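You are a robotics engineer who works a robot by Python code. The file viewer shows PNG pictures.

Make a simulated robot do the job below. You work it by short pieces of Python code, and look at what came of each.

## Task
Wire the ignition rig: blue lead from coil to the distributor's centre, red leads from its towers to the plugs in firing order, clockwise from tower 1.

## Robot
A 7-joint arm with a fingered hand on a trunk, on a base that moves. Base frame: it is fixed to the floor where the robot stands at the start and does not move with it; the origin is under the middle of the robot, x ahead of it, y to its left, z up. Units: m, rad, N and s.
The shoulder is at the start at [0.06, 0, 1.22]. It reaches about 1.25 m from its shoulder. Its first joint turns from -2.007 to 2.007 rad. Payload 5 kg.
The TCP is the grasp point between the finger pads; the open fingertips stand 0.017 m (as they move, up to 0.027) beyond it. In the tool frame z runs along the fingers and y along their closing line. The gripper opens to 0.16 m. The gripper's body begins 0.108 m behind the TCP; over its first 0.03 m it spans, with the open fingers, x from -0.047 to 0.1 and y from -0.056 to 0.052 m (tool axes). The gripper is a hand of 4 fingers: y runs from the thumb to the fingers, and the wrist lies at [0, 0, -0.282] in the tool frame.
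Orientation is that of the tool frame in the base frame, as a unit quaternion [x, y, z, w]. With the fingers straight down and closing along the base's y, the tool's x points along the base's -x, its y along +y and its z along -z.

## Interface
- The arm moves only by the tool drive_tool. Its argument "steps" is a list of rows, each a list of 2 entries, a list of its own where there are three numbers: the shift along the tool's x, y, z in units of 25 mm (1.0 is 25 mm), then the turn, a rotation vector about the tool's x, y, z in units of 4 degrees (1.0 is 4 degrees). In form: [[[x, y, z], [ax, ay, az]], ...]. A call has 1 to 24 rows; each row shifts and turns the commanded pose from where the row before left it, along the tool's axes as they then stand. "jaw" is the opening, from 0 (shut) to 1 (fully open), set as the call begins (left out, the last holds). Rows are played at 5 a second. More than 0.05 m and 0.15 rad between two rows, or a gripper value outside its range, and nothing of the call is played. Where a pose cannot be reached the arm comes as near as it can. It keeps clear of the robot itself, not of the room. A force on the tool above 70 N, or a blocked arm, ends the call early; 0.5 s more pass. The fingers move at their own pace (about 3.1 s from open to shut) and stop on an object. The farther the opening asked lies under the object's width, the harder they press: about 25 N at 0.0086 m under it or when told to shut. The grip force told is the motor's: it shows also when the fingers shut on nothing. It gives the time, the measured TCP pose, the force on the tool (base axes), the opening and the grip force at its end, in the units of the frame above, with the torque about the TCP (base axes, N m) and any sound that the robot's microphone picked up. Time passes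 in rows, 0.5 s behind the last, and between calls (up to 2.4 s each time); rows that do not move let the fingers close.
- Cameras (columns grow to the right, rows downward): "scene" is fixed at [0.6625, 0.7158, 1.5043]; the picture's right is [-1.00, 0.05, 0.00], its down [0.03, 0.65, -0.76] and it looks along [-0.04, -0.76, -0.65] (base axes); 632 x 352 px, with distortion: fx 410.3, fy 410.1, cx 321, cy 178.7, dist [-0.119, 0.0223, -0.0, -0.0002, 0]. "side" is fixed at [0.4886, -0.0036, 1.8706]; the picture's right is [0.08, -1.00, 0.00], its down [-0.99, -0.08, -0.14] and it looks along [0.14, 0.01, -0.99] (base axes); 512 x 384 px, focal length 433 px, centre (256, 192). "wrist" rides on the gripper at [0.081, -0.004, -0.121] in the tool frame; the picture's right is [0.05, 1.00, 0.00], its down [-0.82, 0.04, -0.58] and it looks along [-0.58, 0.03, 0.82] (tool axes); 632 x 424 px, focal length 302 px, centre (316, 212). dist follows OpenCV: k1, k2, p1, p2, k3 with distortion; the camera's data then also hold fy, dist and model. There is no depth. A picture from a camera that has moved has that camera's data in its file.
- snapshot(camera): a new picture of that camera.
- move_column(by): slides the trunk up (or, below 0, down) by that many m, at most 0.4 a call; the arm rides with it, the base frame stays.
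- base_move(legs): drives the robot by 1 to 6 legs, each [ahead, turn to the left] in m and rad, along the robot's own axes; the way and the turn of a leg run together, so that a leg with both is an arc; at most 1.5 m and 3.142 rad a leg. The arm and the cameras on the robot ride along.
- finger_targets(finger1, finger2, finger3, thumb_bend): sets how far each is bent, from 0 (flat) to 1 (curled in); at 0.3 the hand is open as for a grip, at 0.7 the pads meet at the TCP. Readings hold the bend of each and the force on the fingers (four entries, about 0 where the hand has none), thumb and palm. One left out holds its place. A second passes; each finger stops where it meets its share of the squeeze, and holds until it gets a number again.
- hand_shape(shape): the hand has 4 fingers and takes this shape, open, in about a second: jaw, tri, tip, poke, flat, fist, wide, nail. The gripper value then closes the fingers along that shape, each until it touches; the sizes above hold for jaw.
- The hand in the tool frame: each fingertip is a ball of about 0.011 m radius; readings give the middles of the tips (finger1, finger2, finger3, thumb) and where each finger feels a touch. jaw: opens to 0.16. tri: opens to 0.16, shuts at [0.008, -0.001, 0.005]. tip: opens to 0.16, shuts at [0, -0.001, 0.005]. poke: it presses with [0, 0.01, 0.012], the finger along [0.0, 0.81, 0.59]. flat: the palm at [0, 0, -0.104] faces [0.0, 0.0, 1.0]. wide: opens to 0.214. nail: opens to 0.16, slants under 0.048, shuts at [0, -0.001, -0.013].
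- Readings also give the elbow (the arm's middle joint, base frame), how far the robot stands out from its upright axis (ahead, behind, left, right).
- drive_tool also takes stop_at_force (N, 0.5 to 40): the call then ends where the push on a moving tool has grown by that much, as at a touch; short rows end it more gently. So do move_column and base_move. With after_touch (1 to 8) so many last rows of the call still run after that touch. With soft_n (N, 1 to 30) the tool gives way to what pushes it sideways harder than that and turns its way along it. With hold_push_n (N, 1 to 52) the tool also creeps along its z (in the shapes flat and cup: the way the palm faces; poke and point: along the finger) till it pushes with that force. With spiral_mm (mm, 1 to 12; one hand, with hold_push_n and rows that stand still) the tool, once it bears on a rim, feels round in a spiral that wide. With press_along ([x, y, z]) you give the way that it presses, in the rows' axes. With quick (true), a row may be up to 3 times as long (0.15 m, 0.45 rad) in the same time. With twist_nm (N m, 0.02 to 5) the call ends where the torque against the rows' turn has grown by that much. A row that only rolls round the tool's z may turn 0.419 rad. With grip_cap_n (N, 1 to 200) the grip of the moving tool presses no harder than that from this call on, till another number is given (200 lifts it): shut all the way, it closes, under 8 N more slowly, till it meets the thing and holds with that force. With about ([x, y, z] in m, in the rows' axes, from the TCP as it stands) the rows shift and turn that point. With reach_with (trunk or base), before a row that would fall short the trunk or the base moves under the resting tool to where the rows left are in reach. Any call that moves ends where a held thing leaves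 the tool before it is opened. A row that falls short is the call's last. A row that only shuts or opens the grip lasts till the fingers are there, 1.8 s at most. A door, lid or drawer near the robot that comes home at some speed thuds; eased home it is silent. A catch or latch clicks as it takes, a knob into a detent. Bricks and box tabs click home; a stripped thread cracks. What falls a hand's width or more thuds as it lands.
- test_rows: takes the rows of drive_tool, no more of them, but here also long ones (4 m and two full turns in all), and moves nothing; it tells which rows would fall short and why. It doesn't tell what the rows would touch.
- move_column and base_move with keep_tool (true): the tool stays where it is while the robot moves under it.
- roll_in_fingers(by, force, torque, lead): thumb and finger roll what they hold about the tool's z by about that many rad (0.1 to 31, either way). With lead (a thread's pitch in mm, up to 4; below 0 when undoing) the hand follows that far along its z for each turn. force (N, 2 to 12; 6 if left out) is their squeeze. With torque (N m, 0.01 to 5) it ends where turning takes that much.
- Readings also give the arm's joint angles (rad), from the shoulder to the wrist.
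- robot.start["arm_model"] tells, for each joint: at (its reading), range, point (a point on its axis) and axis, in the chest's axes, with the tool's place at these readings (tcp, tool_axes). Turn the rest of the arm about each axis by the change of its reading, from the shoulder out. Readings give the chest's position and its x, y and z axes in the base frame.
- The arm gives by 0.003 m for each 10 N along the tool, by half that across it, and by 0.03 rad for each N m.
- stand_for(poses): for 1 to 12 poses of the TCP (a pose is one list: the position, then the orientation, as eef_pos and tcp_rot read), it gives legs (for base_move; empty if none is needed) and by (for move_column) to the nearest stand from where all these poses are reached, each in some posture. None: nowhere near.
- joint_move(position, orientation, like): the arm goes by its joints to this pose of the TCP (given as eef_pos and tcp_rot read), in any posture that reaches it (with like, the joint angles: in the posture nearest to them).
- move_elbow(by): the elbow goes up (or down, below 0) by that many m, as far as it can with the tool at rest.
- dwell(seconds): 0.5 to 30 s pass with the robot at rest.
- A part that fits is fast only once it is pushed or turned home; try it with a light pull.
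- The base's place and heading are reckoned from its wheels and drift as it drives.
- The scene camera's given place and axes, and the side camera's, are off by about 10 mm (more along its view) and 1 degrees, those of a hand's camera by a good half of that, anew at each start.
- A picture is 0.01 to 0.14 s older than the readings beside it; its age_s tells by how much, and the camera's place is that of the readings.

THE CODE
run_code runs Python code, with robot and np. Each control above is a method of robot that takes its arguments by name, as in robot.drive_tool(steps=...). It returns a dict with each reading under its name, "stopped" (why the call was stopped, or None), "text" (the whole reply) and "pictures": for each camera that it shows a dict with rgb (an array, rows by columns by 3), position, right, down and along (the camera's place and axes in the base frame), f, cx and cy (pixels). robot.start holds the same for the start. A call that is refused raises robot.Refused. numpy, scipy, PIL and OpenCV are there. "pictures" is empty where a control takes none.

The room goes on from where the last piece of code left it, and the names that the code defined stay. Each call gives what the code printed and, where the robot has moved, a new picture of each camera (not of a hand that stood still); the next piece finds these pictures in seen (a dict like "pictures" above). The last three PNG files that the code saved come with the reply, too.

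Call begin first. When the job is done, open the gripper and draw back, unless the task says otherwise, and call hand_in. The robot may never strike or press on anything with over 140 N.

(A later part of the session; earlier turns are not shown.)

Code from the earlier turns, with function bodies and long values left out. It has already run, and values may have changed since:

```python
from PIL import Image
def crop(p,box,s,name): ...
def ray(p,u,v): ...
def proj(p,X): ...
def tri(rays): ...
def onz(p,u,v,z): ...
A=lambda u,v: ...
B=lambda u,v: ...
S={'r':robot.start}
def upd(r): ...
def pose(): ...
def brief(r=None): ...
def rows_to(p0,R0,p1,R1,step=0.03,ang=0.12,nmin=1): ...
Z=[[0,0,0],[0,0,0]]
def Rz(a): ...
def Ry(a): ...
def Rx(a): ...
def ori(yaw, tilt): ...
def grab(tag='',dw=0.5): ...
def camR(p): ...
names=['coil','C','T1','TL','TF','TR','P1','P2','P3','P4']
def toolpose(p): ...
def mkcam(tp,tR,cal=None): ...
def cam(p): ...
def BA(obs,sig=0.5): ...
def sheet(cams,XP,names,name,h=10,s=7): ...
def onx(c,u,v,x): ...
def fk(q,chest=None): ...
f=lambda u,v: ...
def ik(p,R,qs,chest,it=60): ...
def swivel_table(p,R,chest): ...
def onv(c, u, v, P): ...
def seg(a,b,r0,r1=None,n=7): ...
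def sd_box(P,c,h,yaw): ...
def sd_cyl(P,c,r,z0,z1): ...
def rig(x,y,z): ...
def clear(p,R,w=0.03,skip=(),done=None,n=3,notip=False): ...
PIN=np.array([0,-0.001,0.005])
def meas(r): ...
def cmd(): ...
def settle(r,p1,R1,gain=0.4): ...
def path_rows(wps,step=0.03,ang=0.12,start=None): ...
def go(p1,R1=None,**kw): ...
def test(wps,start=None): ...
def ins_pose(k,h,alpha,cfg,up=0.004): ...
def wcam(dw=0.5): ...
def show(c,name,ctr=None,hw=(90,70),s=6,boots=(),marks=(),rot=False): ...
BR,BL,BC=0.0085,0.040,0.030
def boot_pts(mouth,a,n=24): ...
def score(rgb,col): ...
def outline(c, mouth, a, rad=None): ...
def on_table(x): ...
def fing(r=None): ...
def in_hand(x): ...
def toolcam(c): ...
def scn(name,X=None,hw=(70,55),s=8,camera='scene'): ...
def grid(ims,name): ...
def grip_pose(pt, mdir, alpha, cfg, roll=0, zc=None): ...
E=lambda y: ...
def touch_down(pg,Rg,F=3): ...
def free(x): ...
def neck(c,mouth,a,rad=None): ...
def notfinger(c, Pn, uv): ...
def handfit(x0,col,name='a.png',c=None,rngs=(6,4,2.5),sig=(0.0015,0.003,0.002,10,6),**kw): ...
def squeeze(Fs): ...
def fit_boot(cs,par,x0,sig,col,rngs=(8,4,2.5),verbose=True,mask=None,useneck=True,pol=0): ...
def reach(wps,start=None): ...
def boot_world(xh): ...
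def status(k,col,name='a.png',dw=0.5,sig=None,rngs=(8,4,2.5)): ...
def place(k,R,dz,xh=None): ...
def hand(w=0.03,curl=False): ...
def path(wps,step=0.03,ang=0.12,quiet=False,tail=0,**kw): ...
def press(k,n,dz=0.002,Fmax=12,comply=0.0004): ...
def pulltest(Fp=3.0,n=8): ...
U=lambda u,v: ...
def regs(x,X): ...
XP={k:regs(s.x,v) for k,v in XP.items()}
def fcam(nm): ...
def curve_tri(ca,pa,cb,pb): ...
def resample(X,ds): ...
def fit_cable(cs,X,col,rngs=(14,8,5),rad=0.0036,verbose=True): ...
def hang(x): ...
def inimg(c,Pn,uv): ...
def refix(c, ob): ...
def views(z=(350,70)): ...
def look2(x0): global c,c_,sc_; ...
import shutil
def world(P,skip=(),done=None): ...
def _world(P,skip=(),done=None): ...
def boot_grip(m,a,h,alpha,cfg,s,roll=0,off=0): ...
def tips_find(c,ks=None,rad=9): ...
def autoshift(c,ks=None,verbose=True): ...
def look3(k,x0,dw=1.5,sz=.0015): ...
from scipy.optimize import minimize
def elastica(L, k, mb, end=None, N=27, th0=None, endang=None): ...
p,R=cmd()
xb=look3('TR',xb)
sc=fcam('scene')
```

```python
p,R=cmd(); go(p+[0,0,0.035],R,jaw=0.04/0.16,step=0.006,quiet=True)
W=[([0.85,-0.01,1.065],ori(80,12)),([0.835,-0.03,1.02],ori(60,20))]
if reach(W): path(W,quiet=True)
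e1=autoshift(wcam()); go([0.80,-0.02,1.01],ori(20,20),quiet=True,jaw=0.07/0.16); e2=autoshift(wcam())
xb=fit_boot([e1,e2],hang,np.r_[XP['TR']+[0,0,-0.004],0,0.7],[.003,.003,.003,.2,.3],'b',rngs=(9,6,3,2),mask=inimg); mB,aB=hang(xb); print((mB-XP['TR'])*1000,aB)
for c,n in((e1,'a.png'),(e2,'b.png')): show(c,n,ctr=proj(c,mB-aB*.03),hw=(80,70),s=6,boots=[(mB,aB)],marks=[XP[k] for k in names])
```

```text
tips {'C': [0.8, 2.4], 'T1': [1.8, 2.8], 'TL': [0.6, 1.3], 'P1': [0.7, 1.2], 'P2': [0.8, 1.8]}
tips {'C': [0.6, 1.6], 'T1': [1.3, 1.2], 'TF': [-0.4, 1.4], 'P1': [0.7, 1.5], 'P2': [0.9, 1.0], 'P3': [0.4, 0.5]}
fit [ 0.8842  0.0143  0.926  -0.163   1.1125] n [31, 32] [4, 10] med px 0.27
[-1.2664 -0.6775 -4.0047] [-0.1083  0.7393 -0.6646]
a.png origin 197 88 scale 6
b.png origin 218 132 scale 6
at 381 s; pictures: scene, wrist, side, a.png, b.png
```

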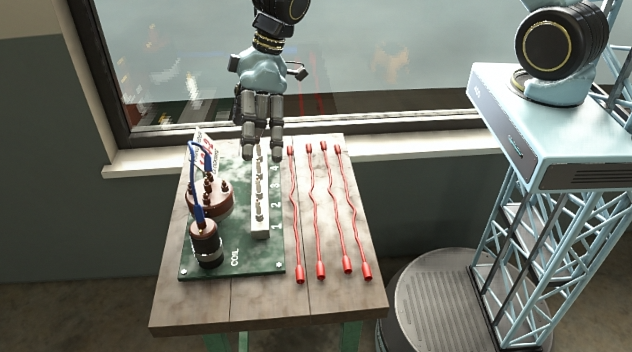

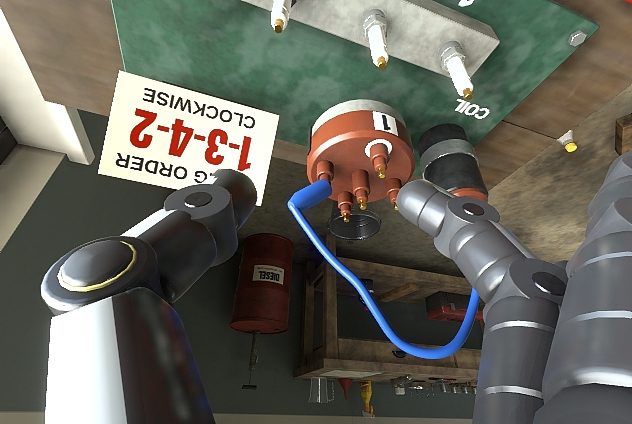

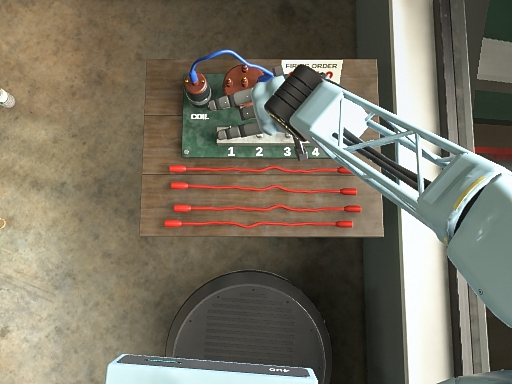

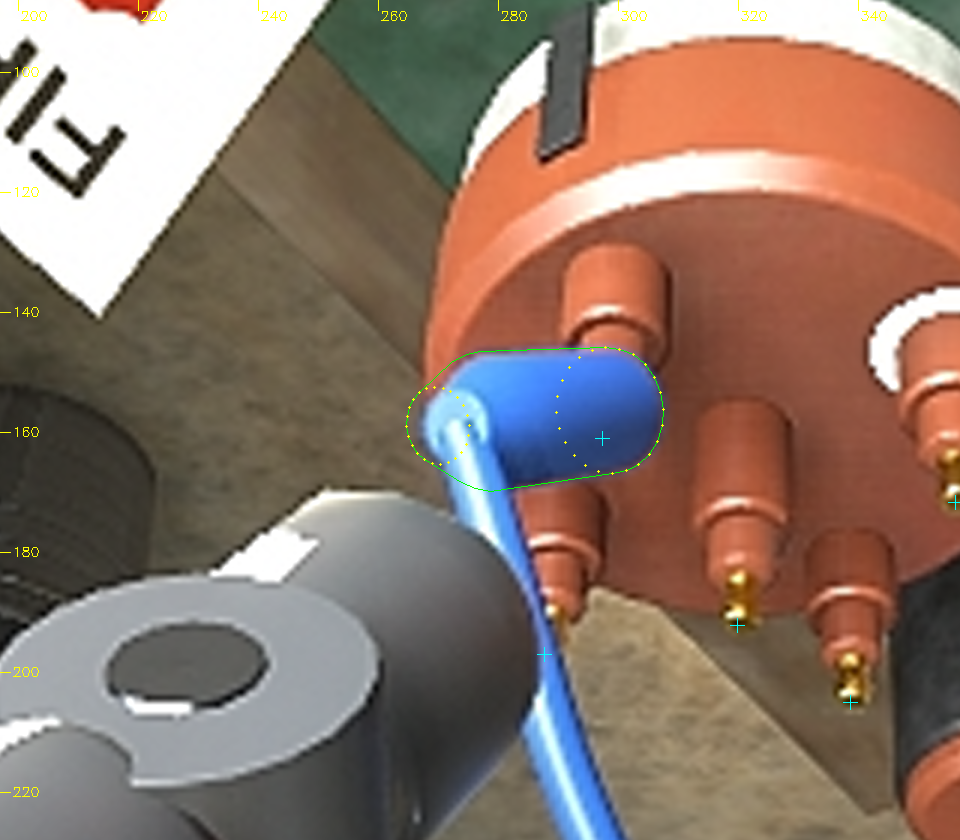

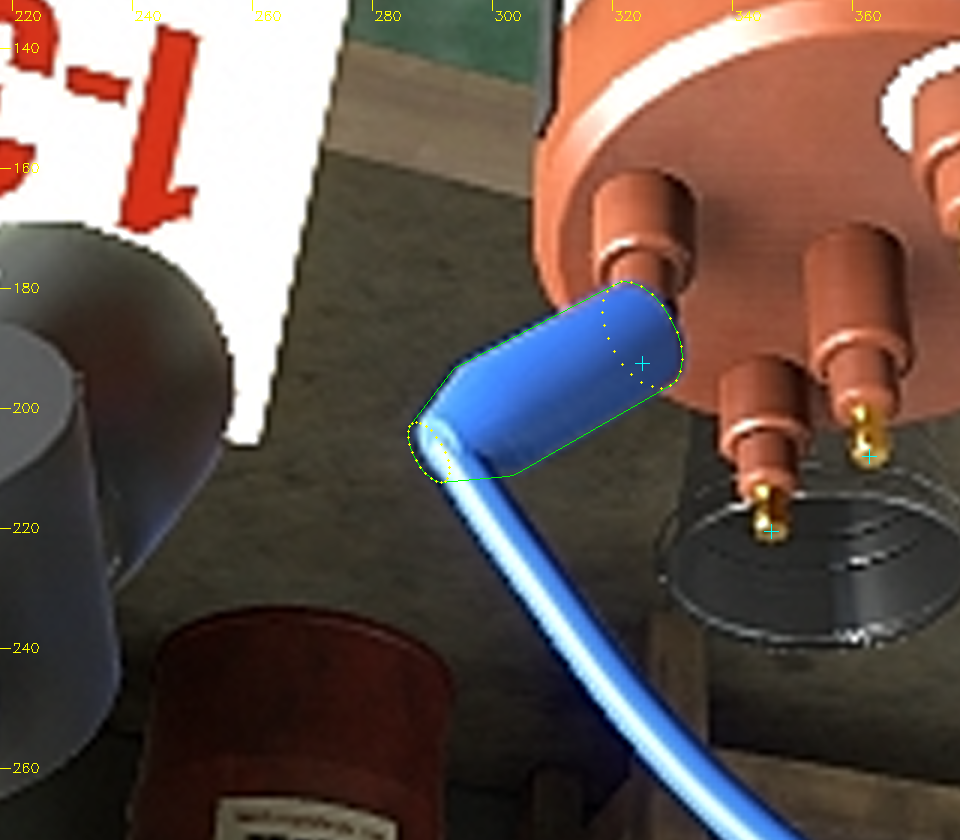

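```python
xb=fit_boot([e1,e2],hang,xb,[.003,.003,.003,.2,.3],'b',rngs=(4,3,2),mask=inimg,useneck=False); mB,aB=hang(xb); print((mB-XP['TR'])*1000,aB)
hd=np.degrees(np.arctan2(aB[1],aB[0])); print(hd)
Rg=ori(hd+180,-45); pg=mB-aB*0.019-Rg@PIN; print(pg,clear(pg,Rg,0.028,n=4,skip=['cable','TR']))
pf=XP['C']+[0,0,0.002]-Rg@PIN; print(clear(pf,Rg,0.02,n=4,skip=['cable','C']))
W=[([0.80,-0.05,1.05],ori(-20,0)),([0.85,-0.07,1.04],ori(-65,-25)),(pg-Rg[:,2]*0.06,Rg)]
if reach(W+[(pg,Rg),(pf,Rg)]):
    path(W,jaw=0.028/0.16); e3=autoshift(wcam())
    xb=fit_boot([e1,e2,e3],hang,xb,[.003,.003,.003,.2,.3],'b',rngs=(4,3,2),mask=inimg,useneck=False); mB,aB=hang(xb); print((mB-XP['TR'])*1000,aB)
    show(e3,'a.png',ctr=proj(e3,mB-aB*.03),hw=(80,70),s=6,boots=[(mB,aB)],marks=[XP[k] for k in names])
```

```text
fit [0.8845 0.0141 0.9261 0.0198 1.0461] n [32, 32] [0, 0] med px 0.24
[-0.8873 -0.9242 -3.8942] [ 0.0137  0.7228 -0.6909]
88.91690224728369
[ 0.8852 -0.0032  0.9428] [(19.1, 'finger', 'sign'), (19.1, 'ftip', 'sign'), (19.6, 'f3', 'sign'), (24.3, 'ttip', 'cap')]
[(2.0, 'ttip', 'T1'), (2.9, 'ftip', 'TF'), (12.1, 'thumb', 'T1'), (12.6, 'finger', 'TF')]
pos [0.8862, -0.0456, 0.9849] q [0.659, 0.648, 0.269, -0.27] F [0.6, 1.2, -0.2] T [0.0, -0.02, 0.01] open 0.0287 ff 0.0 stop None t 385.2
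  err mm [ 1.8  0.  -0.3] deg [-0.17  0.42  0.29] q [0.915, 1.141, 0.951, 1.553, -0.105, 0.955, -0.183] elbow [0.4892, -0.3465, 1.4047]
tips {'C': [1.3, -4.6], 'T1': [0.3, -3.4], 'TL': [0.4, -5.1], 'TF': [2.7, -4.9], 'P1': [-0.2, -2.4], 'P2': [-0.6, -2.0]}
fit [ 0.8861  0.0152  0.9244 -0.0496  1.0688] n [32, 32, 25] [0, 0, 0] med px 0.31
[ 0.6683  0.1927 -5.6221] [-0.0339  0.7298 -0.6828]
a.png origin 248 81 scale 6
at 386 s; pictures: scene, wrist, side, a.png
```

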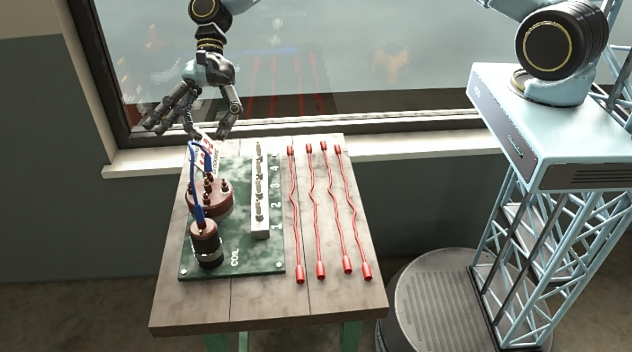

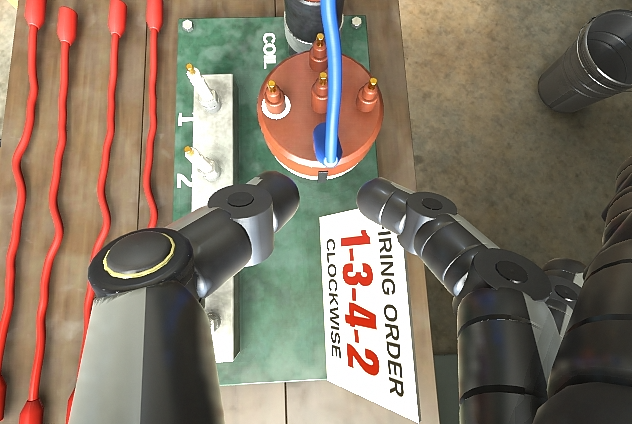

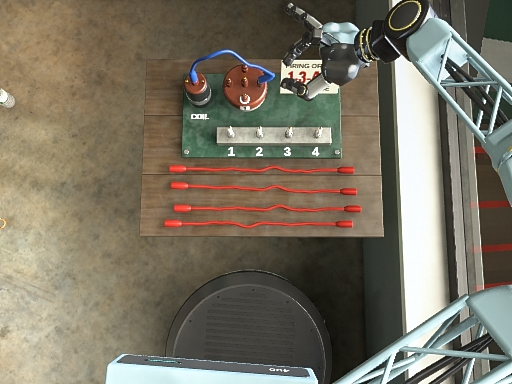

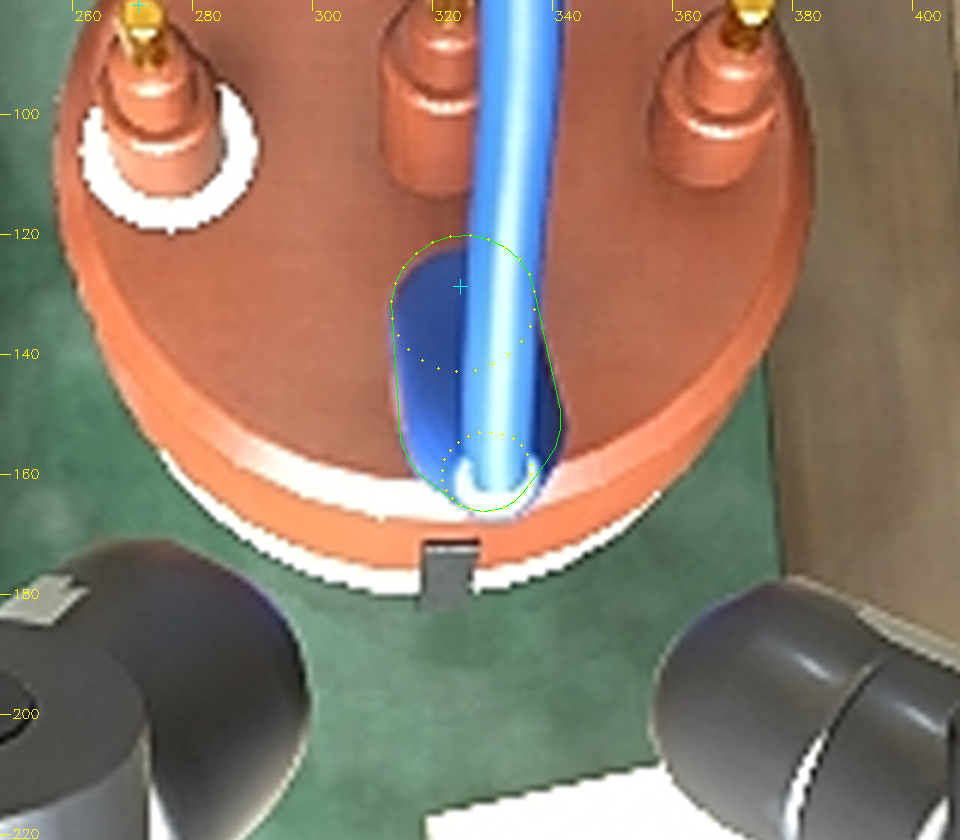

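```python
_tf=tips_find
def tips_find(c,ks=None,rad=9):
    o=_tf(c,ks,rad)
    return {k:v+proj(c,XP[k]-[0,0,0.003])-proj(c,XP[k]-[0,0,0.0015]) for k,v in o.items()}
mB=XP['TR']+[0,0.0008,-0.004]; aB=np.array([-0.03,0.73,-0.68]); aB/=np.linalg.norm(aB)
pg=mB-aB*0.022-Rg@PIN
go(pg-Rg[:,2]*0.025,Rg,quiet=True,step=0.01)
r=go(pg,Rg,step=0.003,stop_at_force=2,quiet=True); c=wcam(); show(c,'a.png',boots=[(mB,aB)],marks=[cmd()[0]+cmd()[1]@PIN])
xb=fit_boot([c],hang,np.r_[mB,aB[:2]/-aB[2]],[.003,.001,.003,.1,.1],'b',rngs=(6,3,2),mask=inimg,useneck=False); m,a=hang(xb)
p,R=cmd(); d=(m-a*0.022)-(p+R@PIN); print('axis-pinch in tool mm',R.T@d*1000)
```

```text
a.png origin 236 130 scale 6
fit [ 0.8854  0.0175  0.9243 -0.1027  1.2353] n [25] [0] med px 0.27
axis-pinch in tool mm [-1.6035  0.3016  2.5046]
at 390 s; pictures: scene, wrist, side, a.png
```

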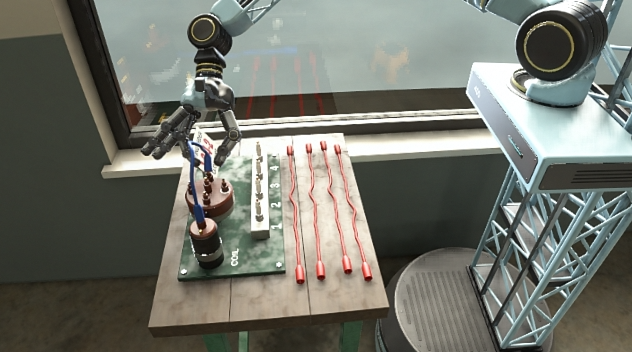

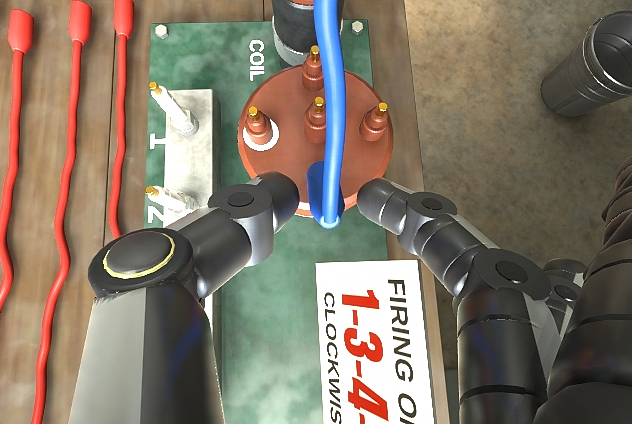

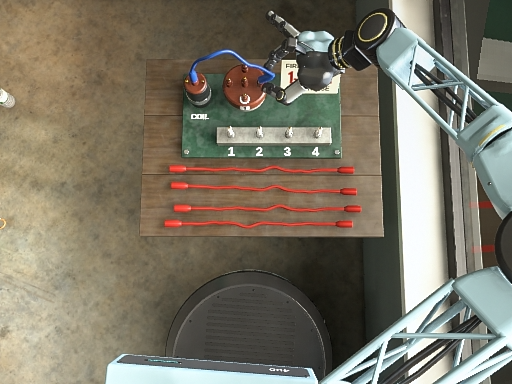

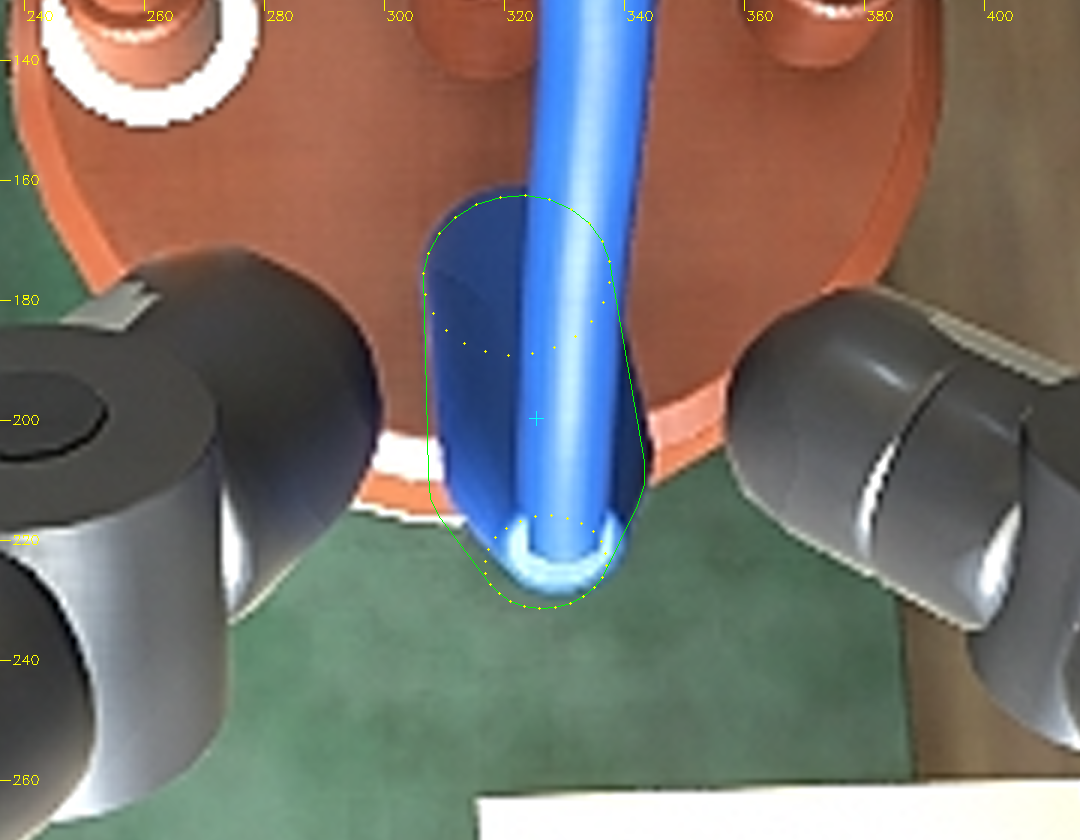

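```python
p,R=cmd(); go(p+R@np.array([0.0003,0,0.001]),R,quiet=True)
r=upd(robot.drive_tool(steps=[Z]*10,jaw=0.0,grip_cap_n=3)); fing()
c=wcam(); fing(); S['cfg']=2
xh=handfit([0,0,0.022,90,0],'b',c=c,sig=(0.001,0.003,0.002,10,6),useneck=False)
```

```text
tips [-0.0001, 0.0071, 0.0055] [-0.0002, -0.0115, 0.0041] ff [0.0, 0.0, 0.1, 0.0, 0.1, 0.1] touch None mF [0.09, 0.0, -0.1] open 0.0003 grip 2.9
  tips [-0.0001, 0.0071, 0.0055] [-0.0002, -0.0115, 0.0041] ff [0.1, 0.1, 0.0, 0.0, 0.0, 0.0] touch None mF [-0.24, 0.01, 0.09] open 0.0003 grip 3.2
fit [ 0.0002 -0.001   0.0227 97.7695 -1.8189] n [2] [0] med px 0.16
a.png origin 236 130 scale 6
at 394 s; pictures: scene, wrist, side, a.png
```

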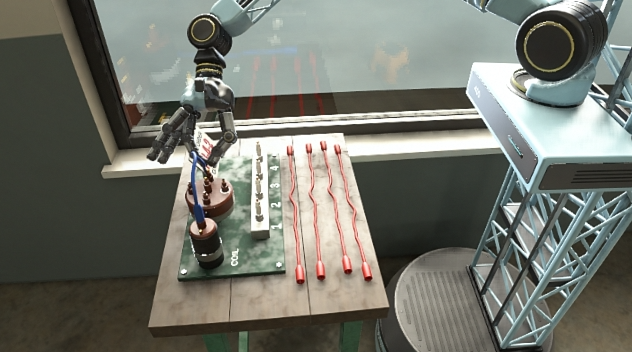

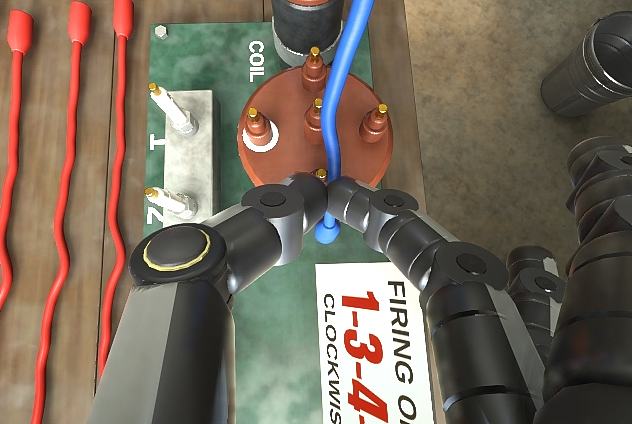

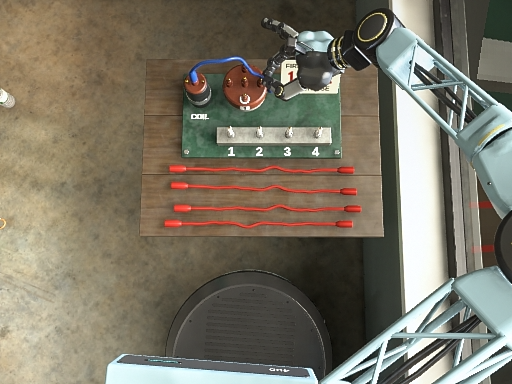

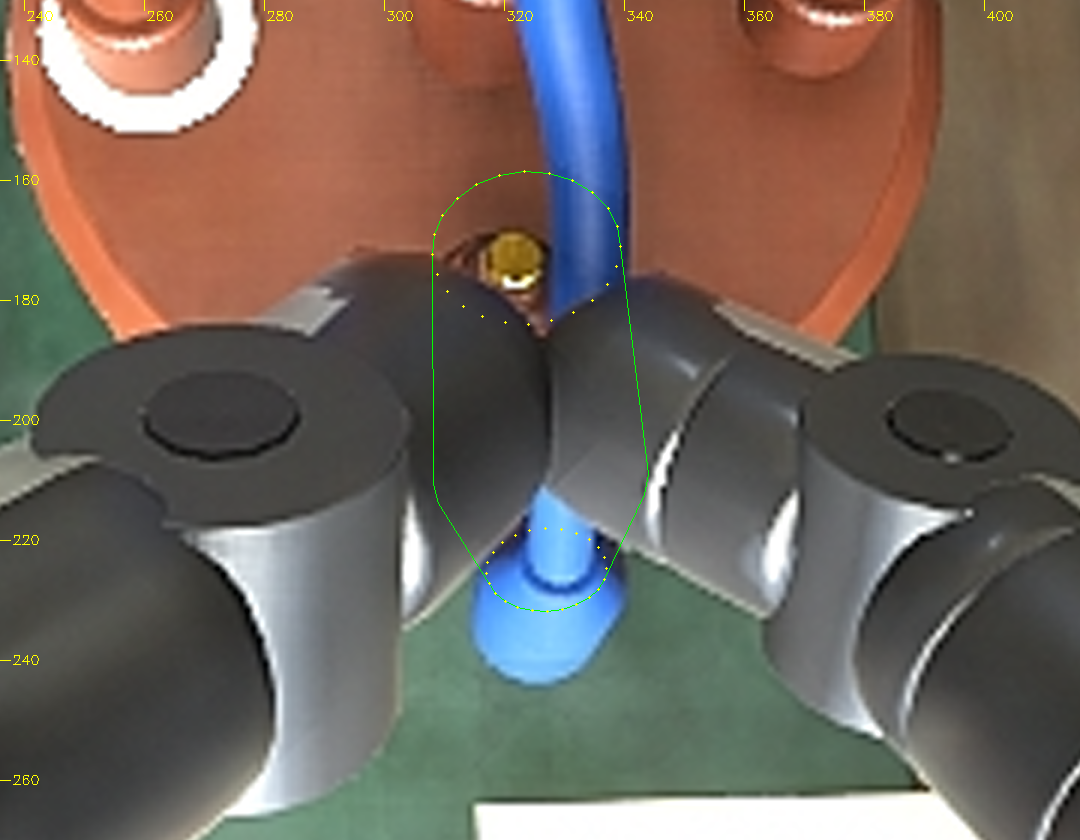

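```python
p,R=cmd(); go(p-R[:,2]*0.03,R,jaw=0.04/0.16,step=0.006,quiet=True)
go([0.885,-0.05,0.975],ori(-90,-45),quiet=True); e1=autoshift(wcam(2))
W=[([0.83,-0.06,0.99],ori(-125,-45))]
if reach(W): path(W)
e2=autoshift(wcam())
for c,n in((e1,'a.png'),(e2,'b.png')): show(c,n,ctr=(326,160),hw=(130,110),s=4,marks=[XP[k] for k in names])
```

```text
tips {'T1': [-1.6, -1.1], 'TL': [-1.3, -1.8], 'TF': [-0.6, -3.0], 'P1': [-1.1, -0.3], 'P2': [-1.1, -0.6]}
pos [0.8311, -0.0598, 0.9912] q [0.819, 0.429, 0.337, -0.179] F [0.7, -0.6, 0.6] T [0.0, -0.02, 0.01] open 0.04 ff 0.2 stop None t 400.5
  err mm [1.1 0.2 1.2] deg [0.01 0.27 0.39] q [1.134, 0.969, 0.972, 2.023, 0.087, 0.321, 0.038] elbow [0.3916, -0.3678, 1.4818]
tips {'C': [-0.9, -0.4], 'T1': [-1.0, -2.1], 'TL': [-1.0, -2.3], 'TF': [-0.4, -2.8], 'TR': [-0.8, -1.0], 'P1': [-0.4, -0.4], 'P2': [-0.5, -0.8], 'P4': [0.0, 1.1]}
a.png origin 196 50 scale 4
b.png origin 196 50 scale 4
at 401 s; pictures: scene, wrist, side, a.png, b.png
```

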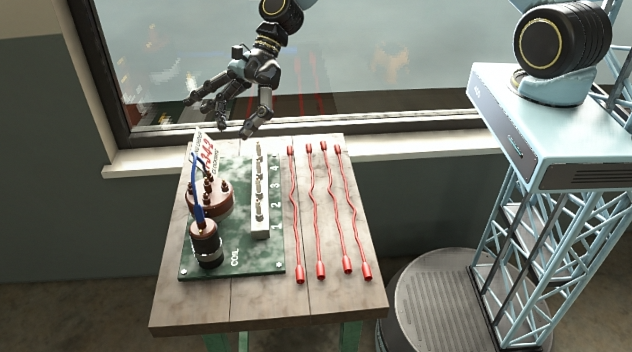

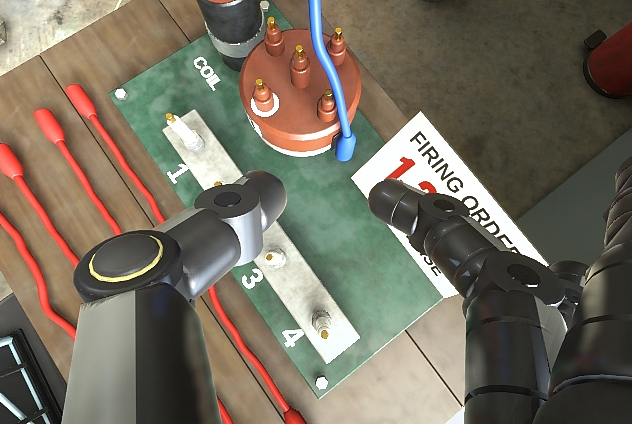

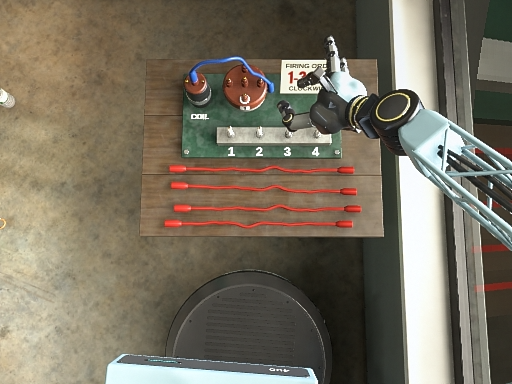

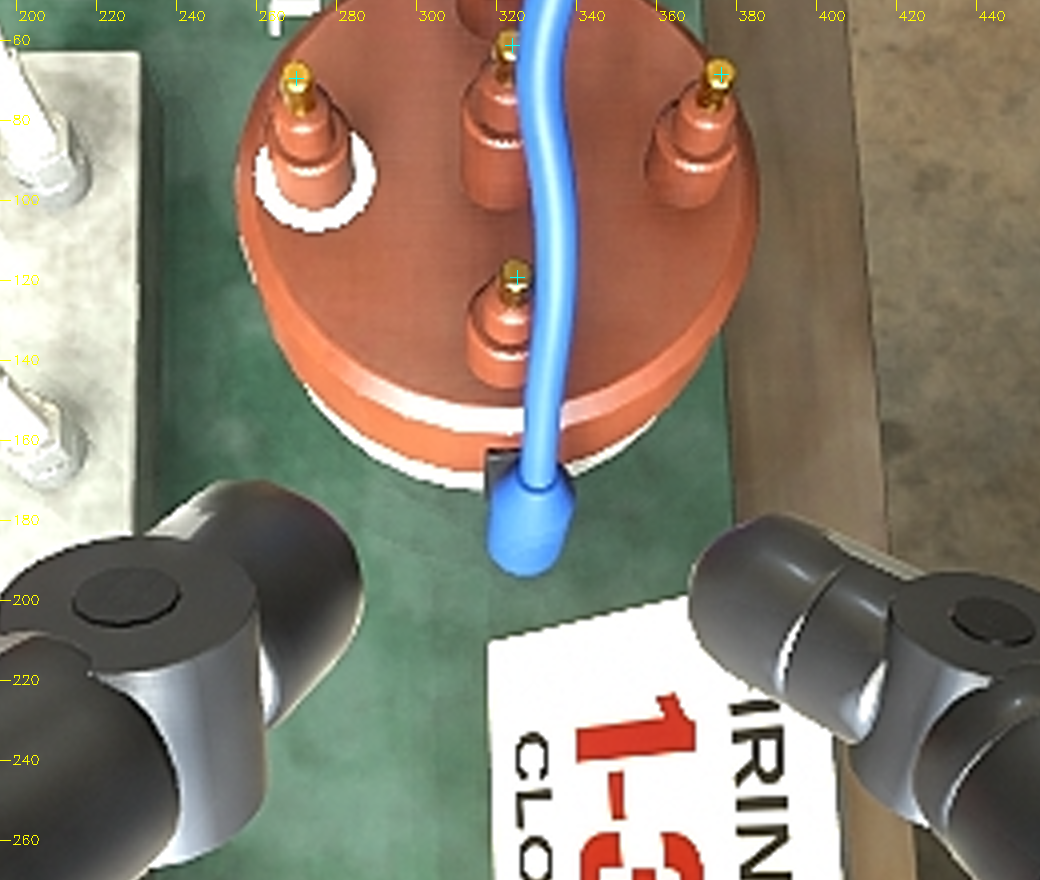

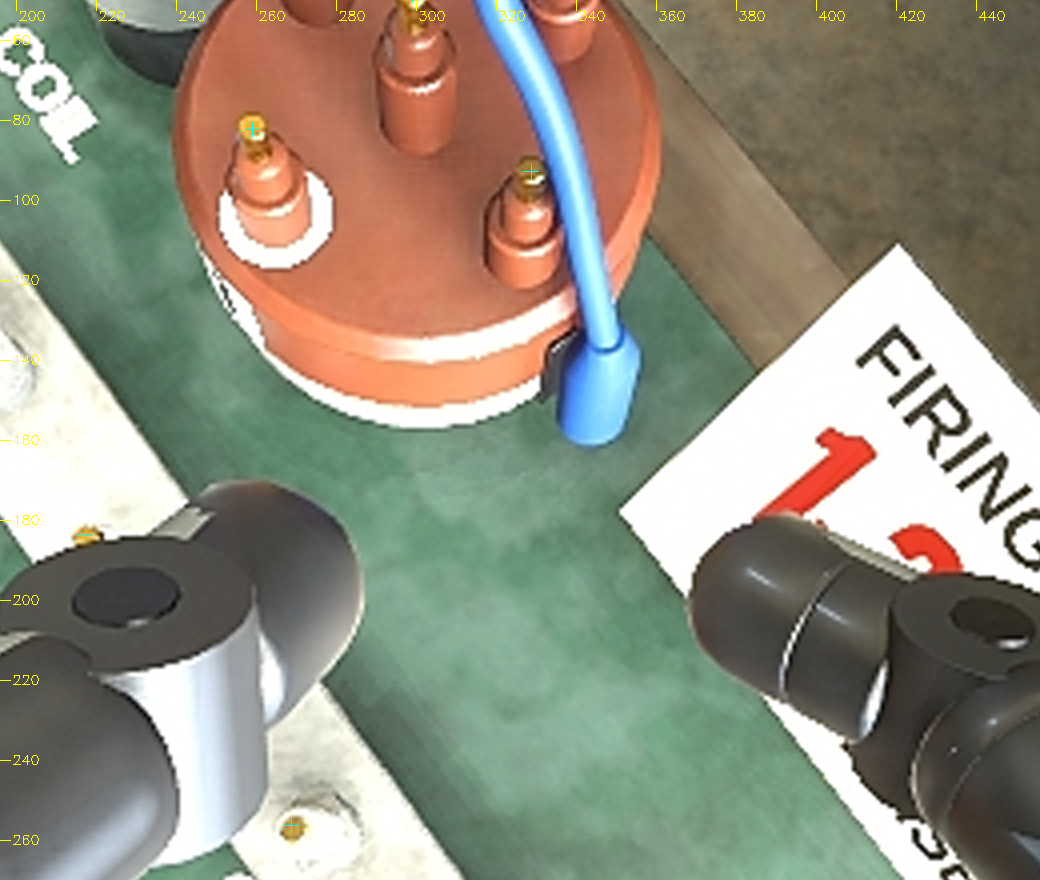

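```python
T=lambda u,v:(196+u/4,50+v/4)
cv_=curve_tri(e1,[T(*q) for q in[(540,478),(545,400),(552,320),(557,240),(550,160),(540,90),(545,10)]],e2,[T(*q) for q in[(604,342),(590,260),(572,180),(540,95),(505,30),(490,-20),(478,-100),(470,-190)]]); print(cv_)
CB=fit_cable([e1,e2],resample(cv_[:,:3],0.008),'b',rngs=(8,5))
j=int(np.argmin(np.abs(CB[:,2]-0.957))); pt=CB[j]; Rg=ori(-88,-18); pg=pt-Rg@np.array([0,-0.001,0.004]); print(j,pt,clear(pg,Rg,0.024,n=4,skip=['cable']))
W=[(pg-Rg[:,2]*0.04+[0,-0.025,0.0],Rg)]
if reach(W+[(pg,Rg)]):
    path(W,jaw=0.024/0.16,quiet=True); e3=autoshift(wcam())
    CB=fit_cable([e1,e2,e3],CB,'b',rngs=(6,4),verbose=False); pt=CB[j]; pg=pt-Rg@np.array([0,-0.001,0.004]); print(pt)
    r=go(pg,Rg,step=0.004,stop_at_force=2.5); c=wcam(); show(c,'a.png',marks=list(CB)+[XP[k] for k in names])
```

```text
[[ 0.893  -0.0065  0.8888  0.0561]
 [ 0.892   0.0014  0.9104  0.0764]
 [ 0.8916  0.0096  0.9261  0.0064]
 [ 0.8913  0.019   0.9356  0.0777]
 [ 0.8891  0.0266  0.946   0.0695]
 [ 0.8866  0.0306  0.9573  0.0406]
 [ 0.8862  0.0348  0.9687  0.1315]]
[[ 0.8832 -0.0113  0.8929  2.    ]
 [ 0.8917 -0.0067  0.8981  2.    ]
 [ 0.892  -0.001   0.9044  2.    ]
 [ 0.8918  0.0035  0.9115  2.    ]
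 [ 0.892   0.0072  0.9189  2.    ]
 [ 0.8918  0.0106  0.9265  2.    ]
 [ 0.8916  0.015   0.9336  2.    ]
 [ 0.8906  0.0191  0.9407  2.    ]
 [ 0.8893  0.0235  0.9472  2.    ]
 [ 0.8874  0.0272  0.954   2.    ]
 [ 0.8862  0.0315  0.9611  2.    ]
 [ 0.8867  0.0354  0.9685  2.    ]]
9 [0.8874 0.0272 0.954 ] [(16.3, 'ftip', 'TF'), (17.5, 'ttip', 'T1'), (18.0, 'ttip', 'C'), (18.3, 'ttip', 'TR')]
tips {'C': [0.4, -2.6], 'T1': [-0.4, -2.7], 'TL': [0.2, -3.1], 'TF': [0.8, -2.9], 'P1': [-0.1, -0.3], 'P2': [0.1, -0.3]}
[0.8876 0.0278 0.9537]
pos [0.8892, 0.0268, 0.958] q [0.687, 0.71, 0.107, -0.115] F [1.1, -1.0, 0.1] T [-0.02, 0.02, -0.02] open 0.0235 ff 0.1 stop None t 407.1
  err mm [0.6 0.2 0.5] deg [ 0.05  0.35 -0.06] q [0.539, 0.897, 0.67, 1.648, -0.278, 0.778, 0.101] elbow [0.5498, -0.187, 1.5062]
a.png origin 236 130 scale 6
at 408 s; pictures: scene, wrist, side, a.png
```

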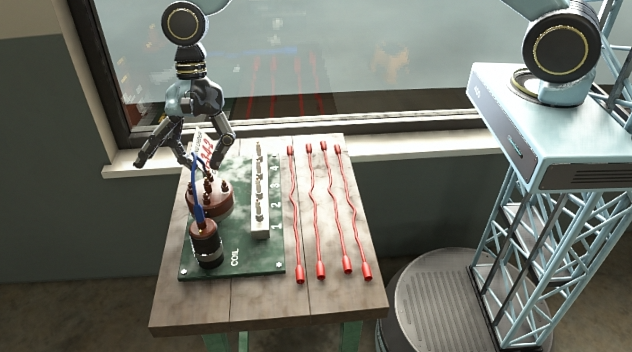

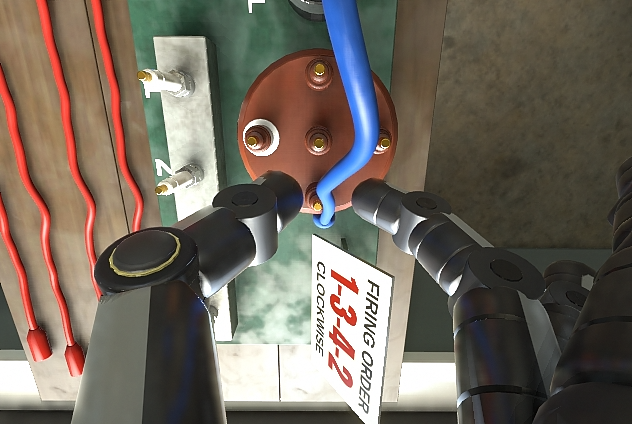

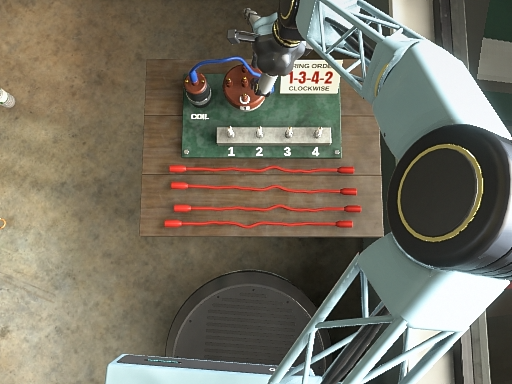

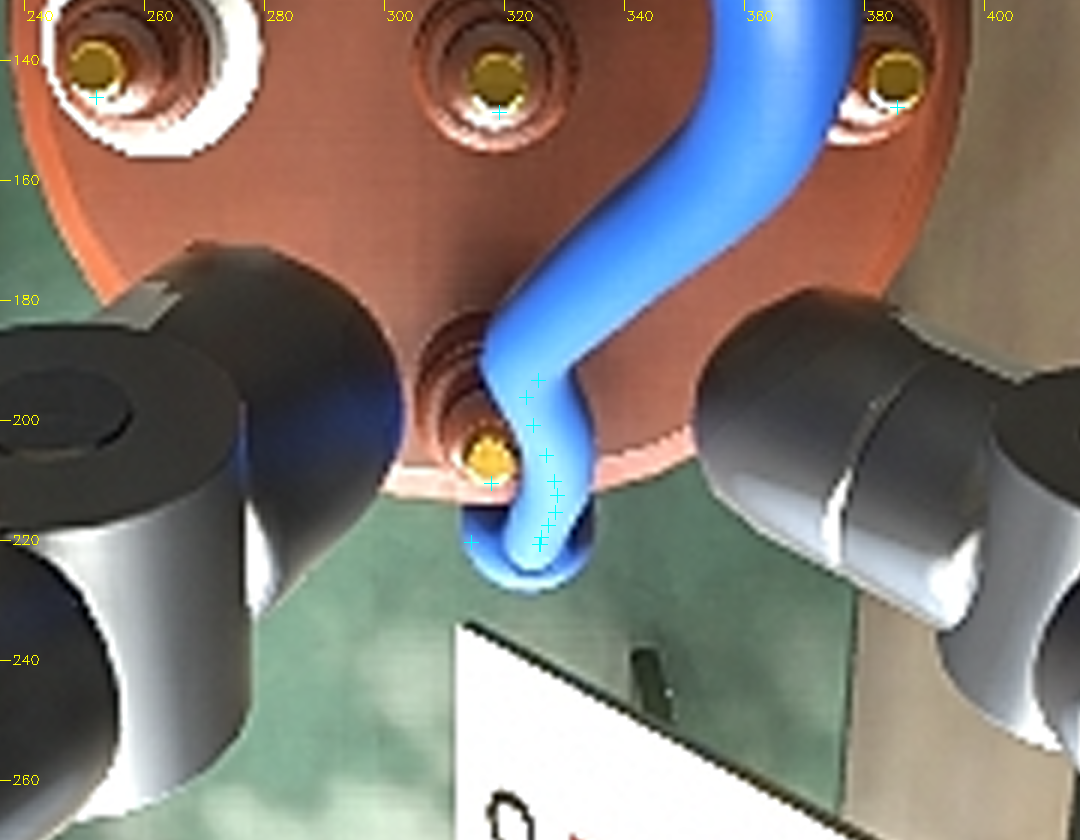

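```python
p,R=cmd(); go(p+[0,0.001,0],R,quiet=True)
r=upd(robot.drive_tool(steps=[Z]*10,jaw=0.0,grip_cap_n=3)); squeeze((6,))
def arc(d,r,z,tilt=-10): return (np.r_[XP['coil'][:2]+r*np.array([np.cos(np.radians(d)),np.sin(np.radians(d))]),z],ori(d,tilt))
W=[(p+[0,-0.006,0.03],R),arc(272,0.13,1.05),arc(245,0.125,1.05),arc(215,0.125,1.04),arc(185,0.13,1.02),arc(160,0.135,0.99),arc(140,0.14,0.97)]
if reach(W):
    r=path(W[:2],step=0.006,ang=0.04,stop_at_force=3,quiet=True); c=wcam(); Image.fromarray(c['rgb']).save('a.png')
    r=path(W[2:],step=0.008,ang=0.06); upd(robot.dwell(seconds=3)); fing()
```

```text
tips [0.0005, 0.0129, 0.0083] [-0.0009, -0.014, 0.0053] ff [0.1, 0.0, 0.0, 0.1, 0.1, 0.0] touch None mF [0.75, -0.11, 0.36] open 0.0 grip 6.1
pos [0.7663, 0.2545, 0.9686] q [0.937, -0.338, 0.082, 0.031] F [0.0, -0.1, 0.2] T [0.02, 0.01, 0.04] open 0.0 ff 6.1 stop None t 426.7
  err mm [-2.8 -1.4 -1.4] deg [-0.15  0.05  0.32] q [-0.691, 0.634, -0.264, 1.923, -0.017, 0.534, 2.759] elbow [0.4409, 0.1995, 1.5977]
  tips [0.0005, 0.0129, 0.0083] [-0.0009, -0.014, 0.0053] ff [0.0, 0.0, 0.0, 0.0, 0.0, 0.1] touch None mF [-0.35, 0.1, 0.18] open 0.0 grip 6.1
at 430 s; pictures: scene, wrist, side, a.png
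```

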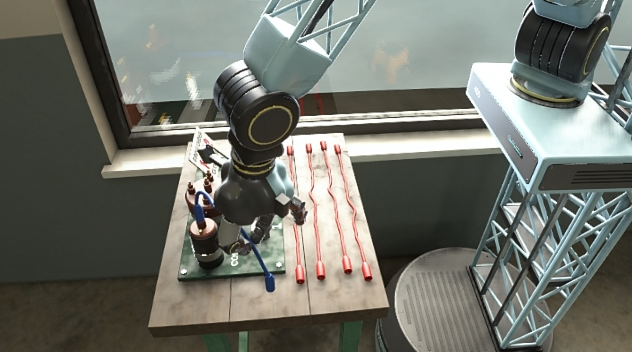

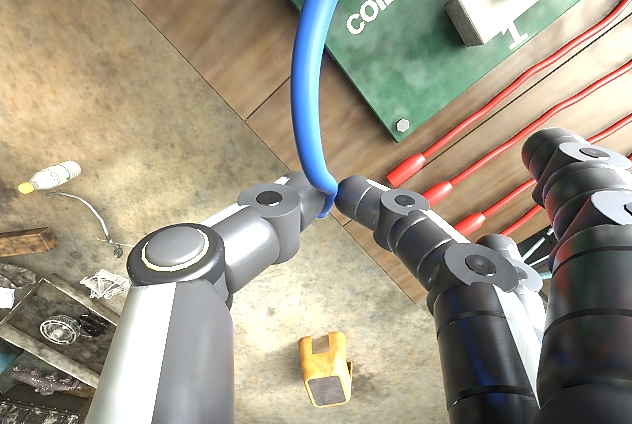

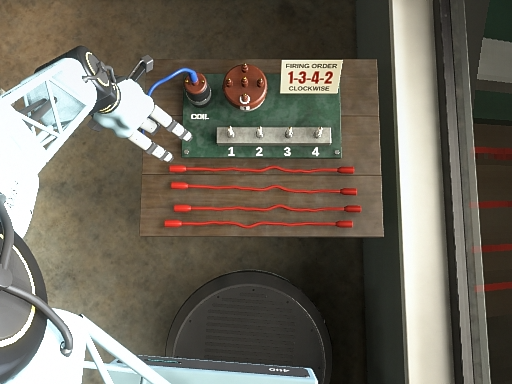

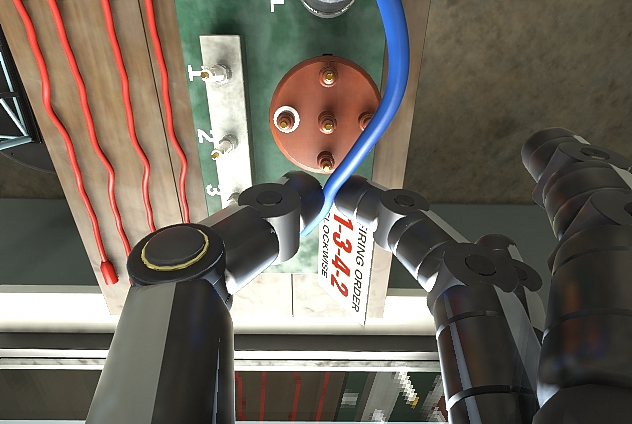

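```python
r=upd(robot.drive_tool(steps=[Z]*6,jaw=0.012/0.16)); r=upd(robot.drive_tool(steps=[Z]*6,jaw=0.035/0.16))
p,R=cmd(); W=[(p+[-0.03,0.02,0.04],R),(p+[-0.09,0.03,0.10],ori(180,-20))]
if reach(W): path(W,step=0.008)
e1=wcam(3); sd=fcam('side'); sc=fcam('scene')
show(sd,'a.png',ctr=(200,105),hw=(90,70),s=6,marks=[XP[k] for k in names])
show(sc,'b.png',ctr=(225,230),hw=(80,70),s=6,marks=[XP[k] for k in names])
```

```text
pos [0.6773, 0.2839, 1.0675] q [0.984, 0.0, 0.176, 0.002] F [0.1, -1.1, -0.9] T [0.03, 0.02, -0.01] open 0.0348 ff 0.0 stop None t 438.6
  err mm [-0.7 -1.5 -1.9] deg [-0.23 -0.28 -0.04] q [-0.927, 0.319, -0.349, 2.224, -0.286, 0.34, 2.436] elbow [0.3109, 0.1461, 1.683]
a.png origin 110 35 scale 6
b.png origin 145 160 scale 6
at 442 s; pictures: scene, wrist, side, a.png, b.png
```

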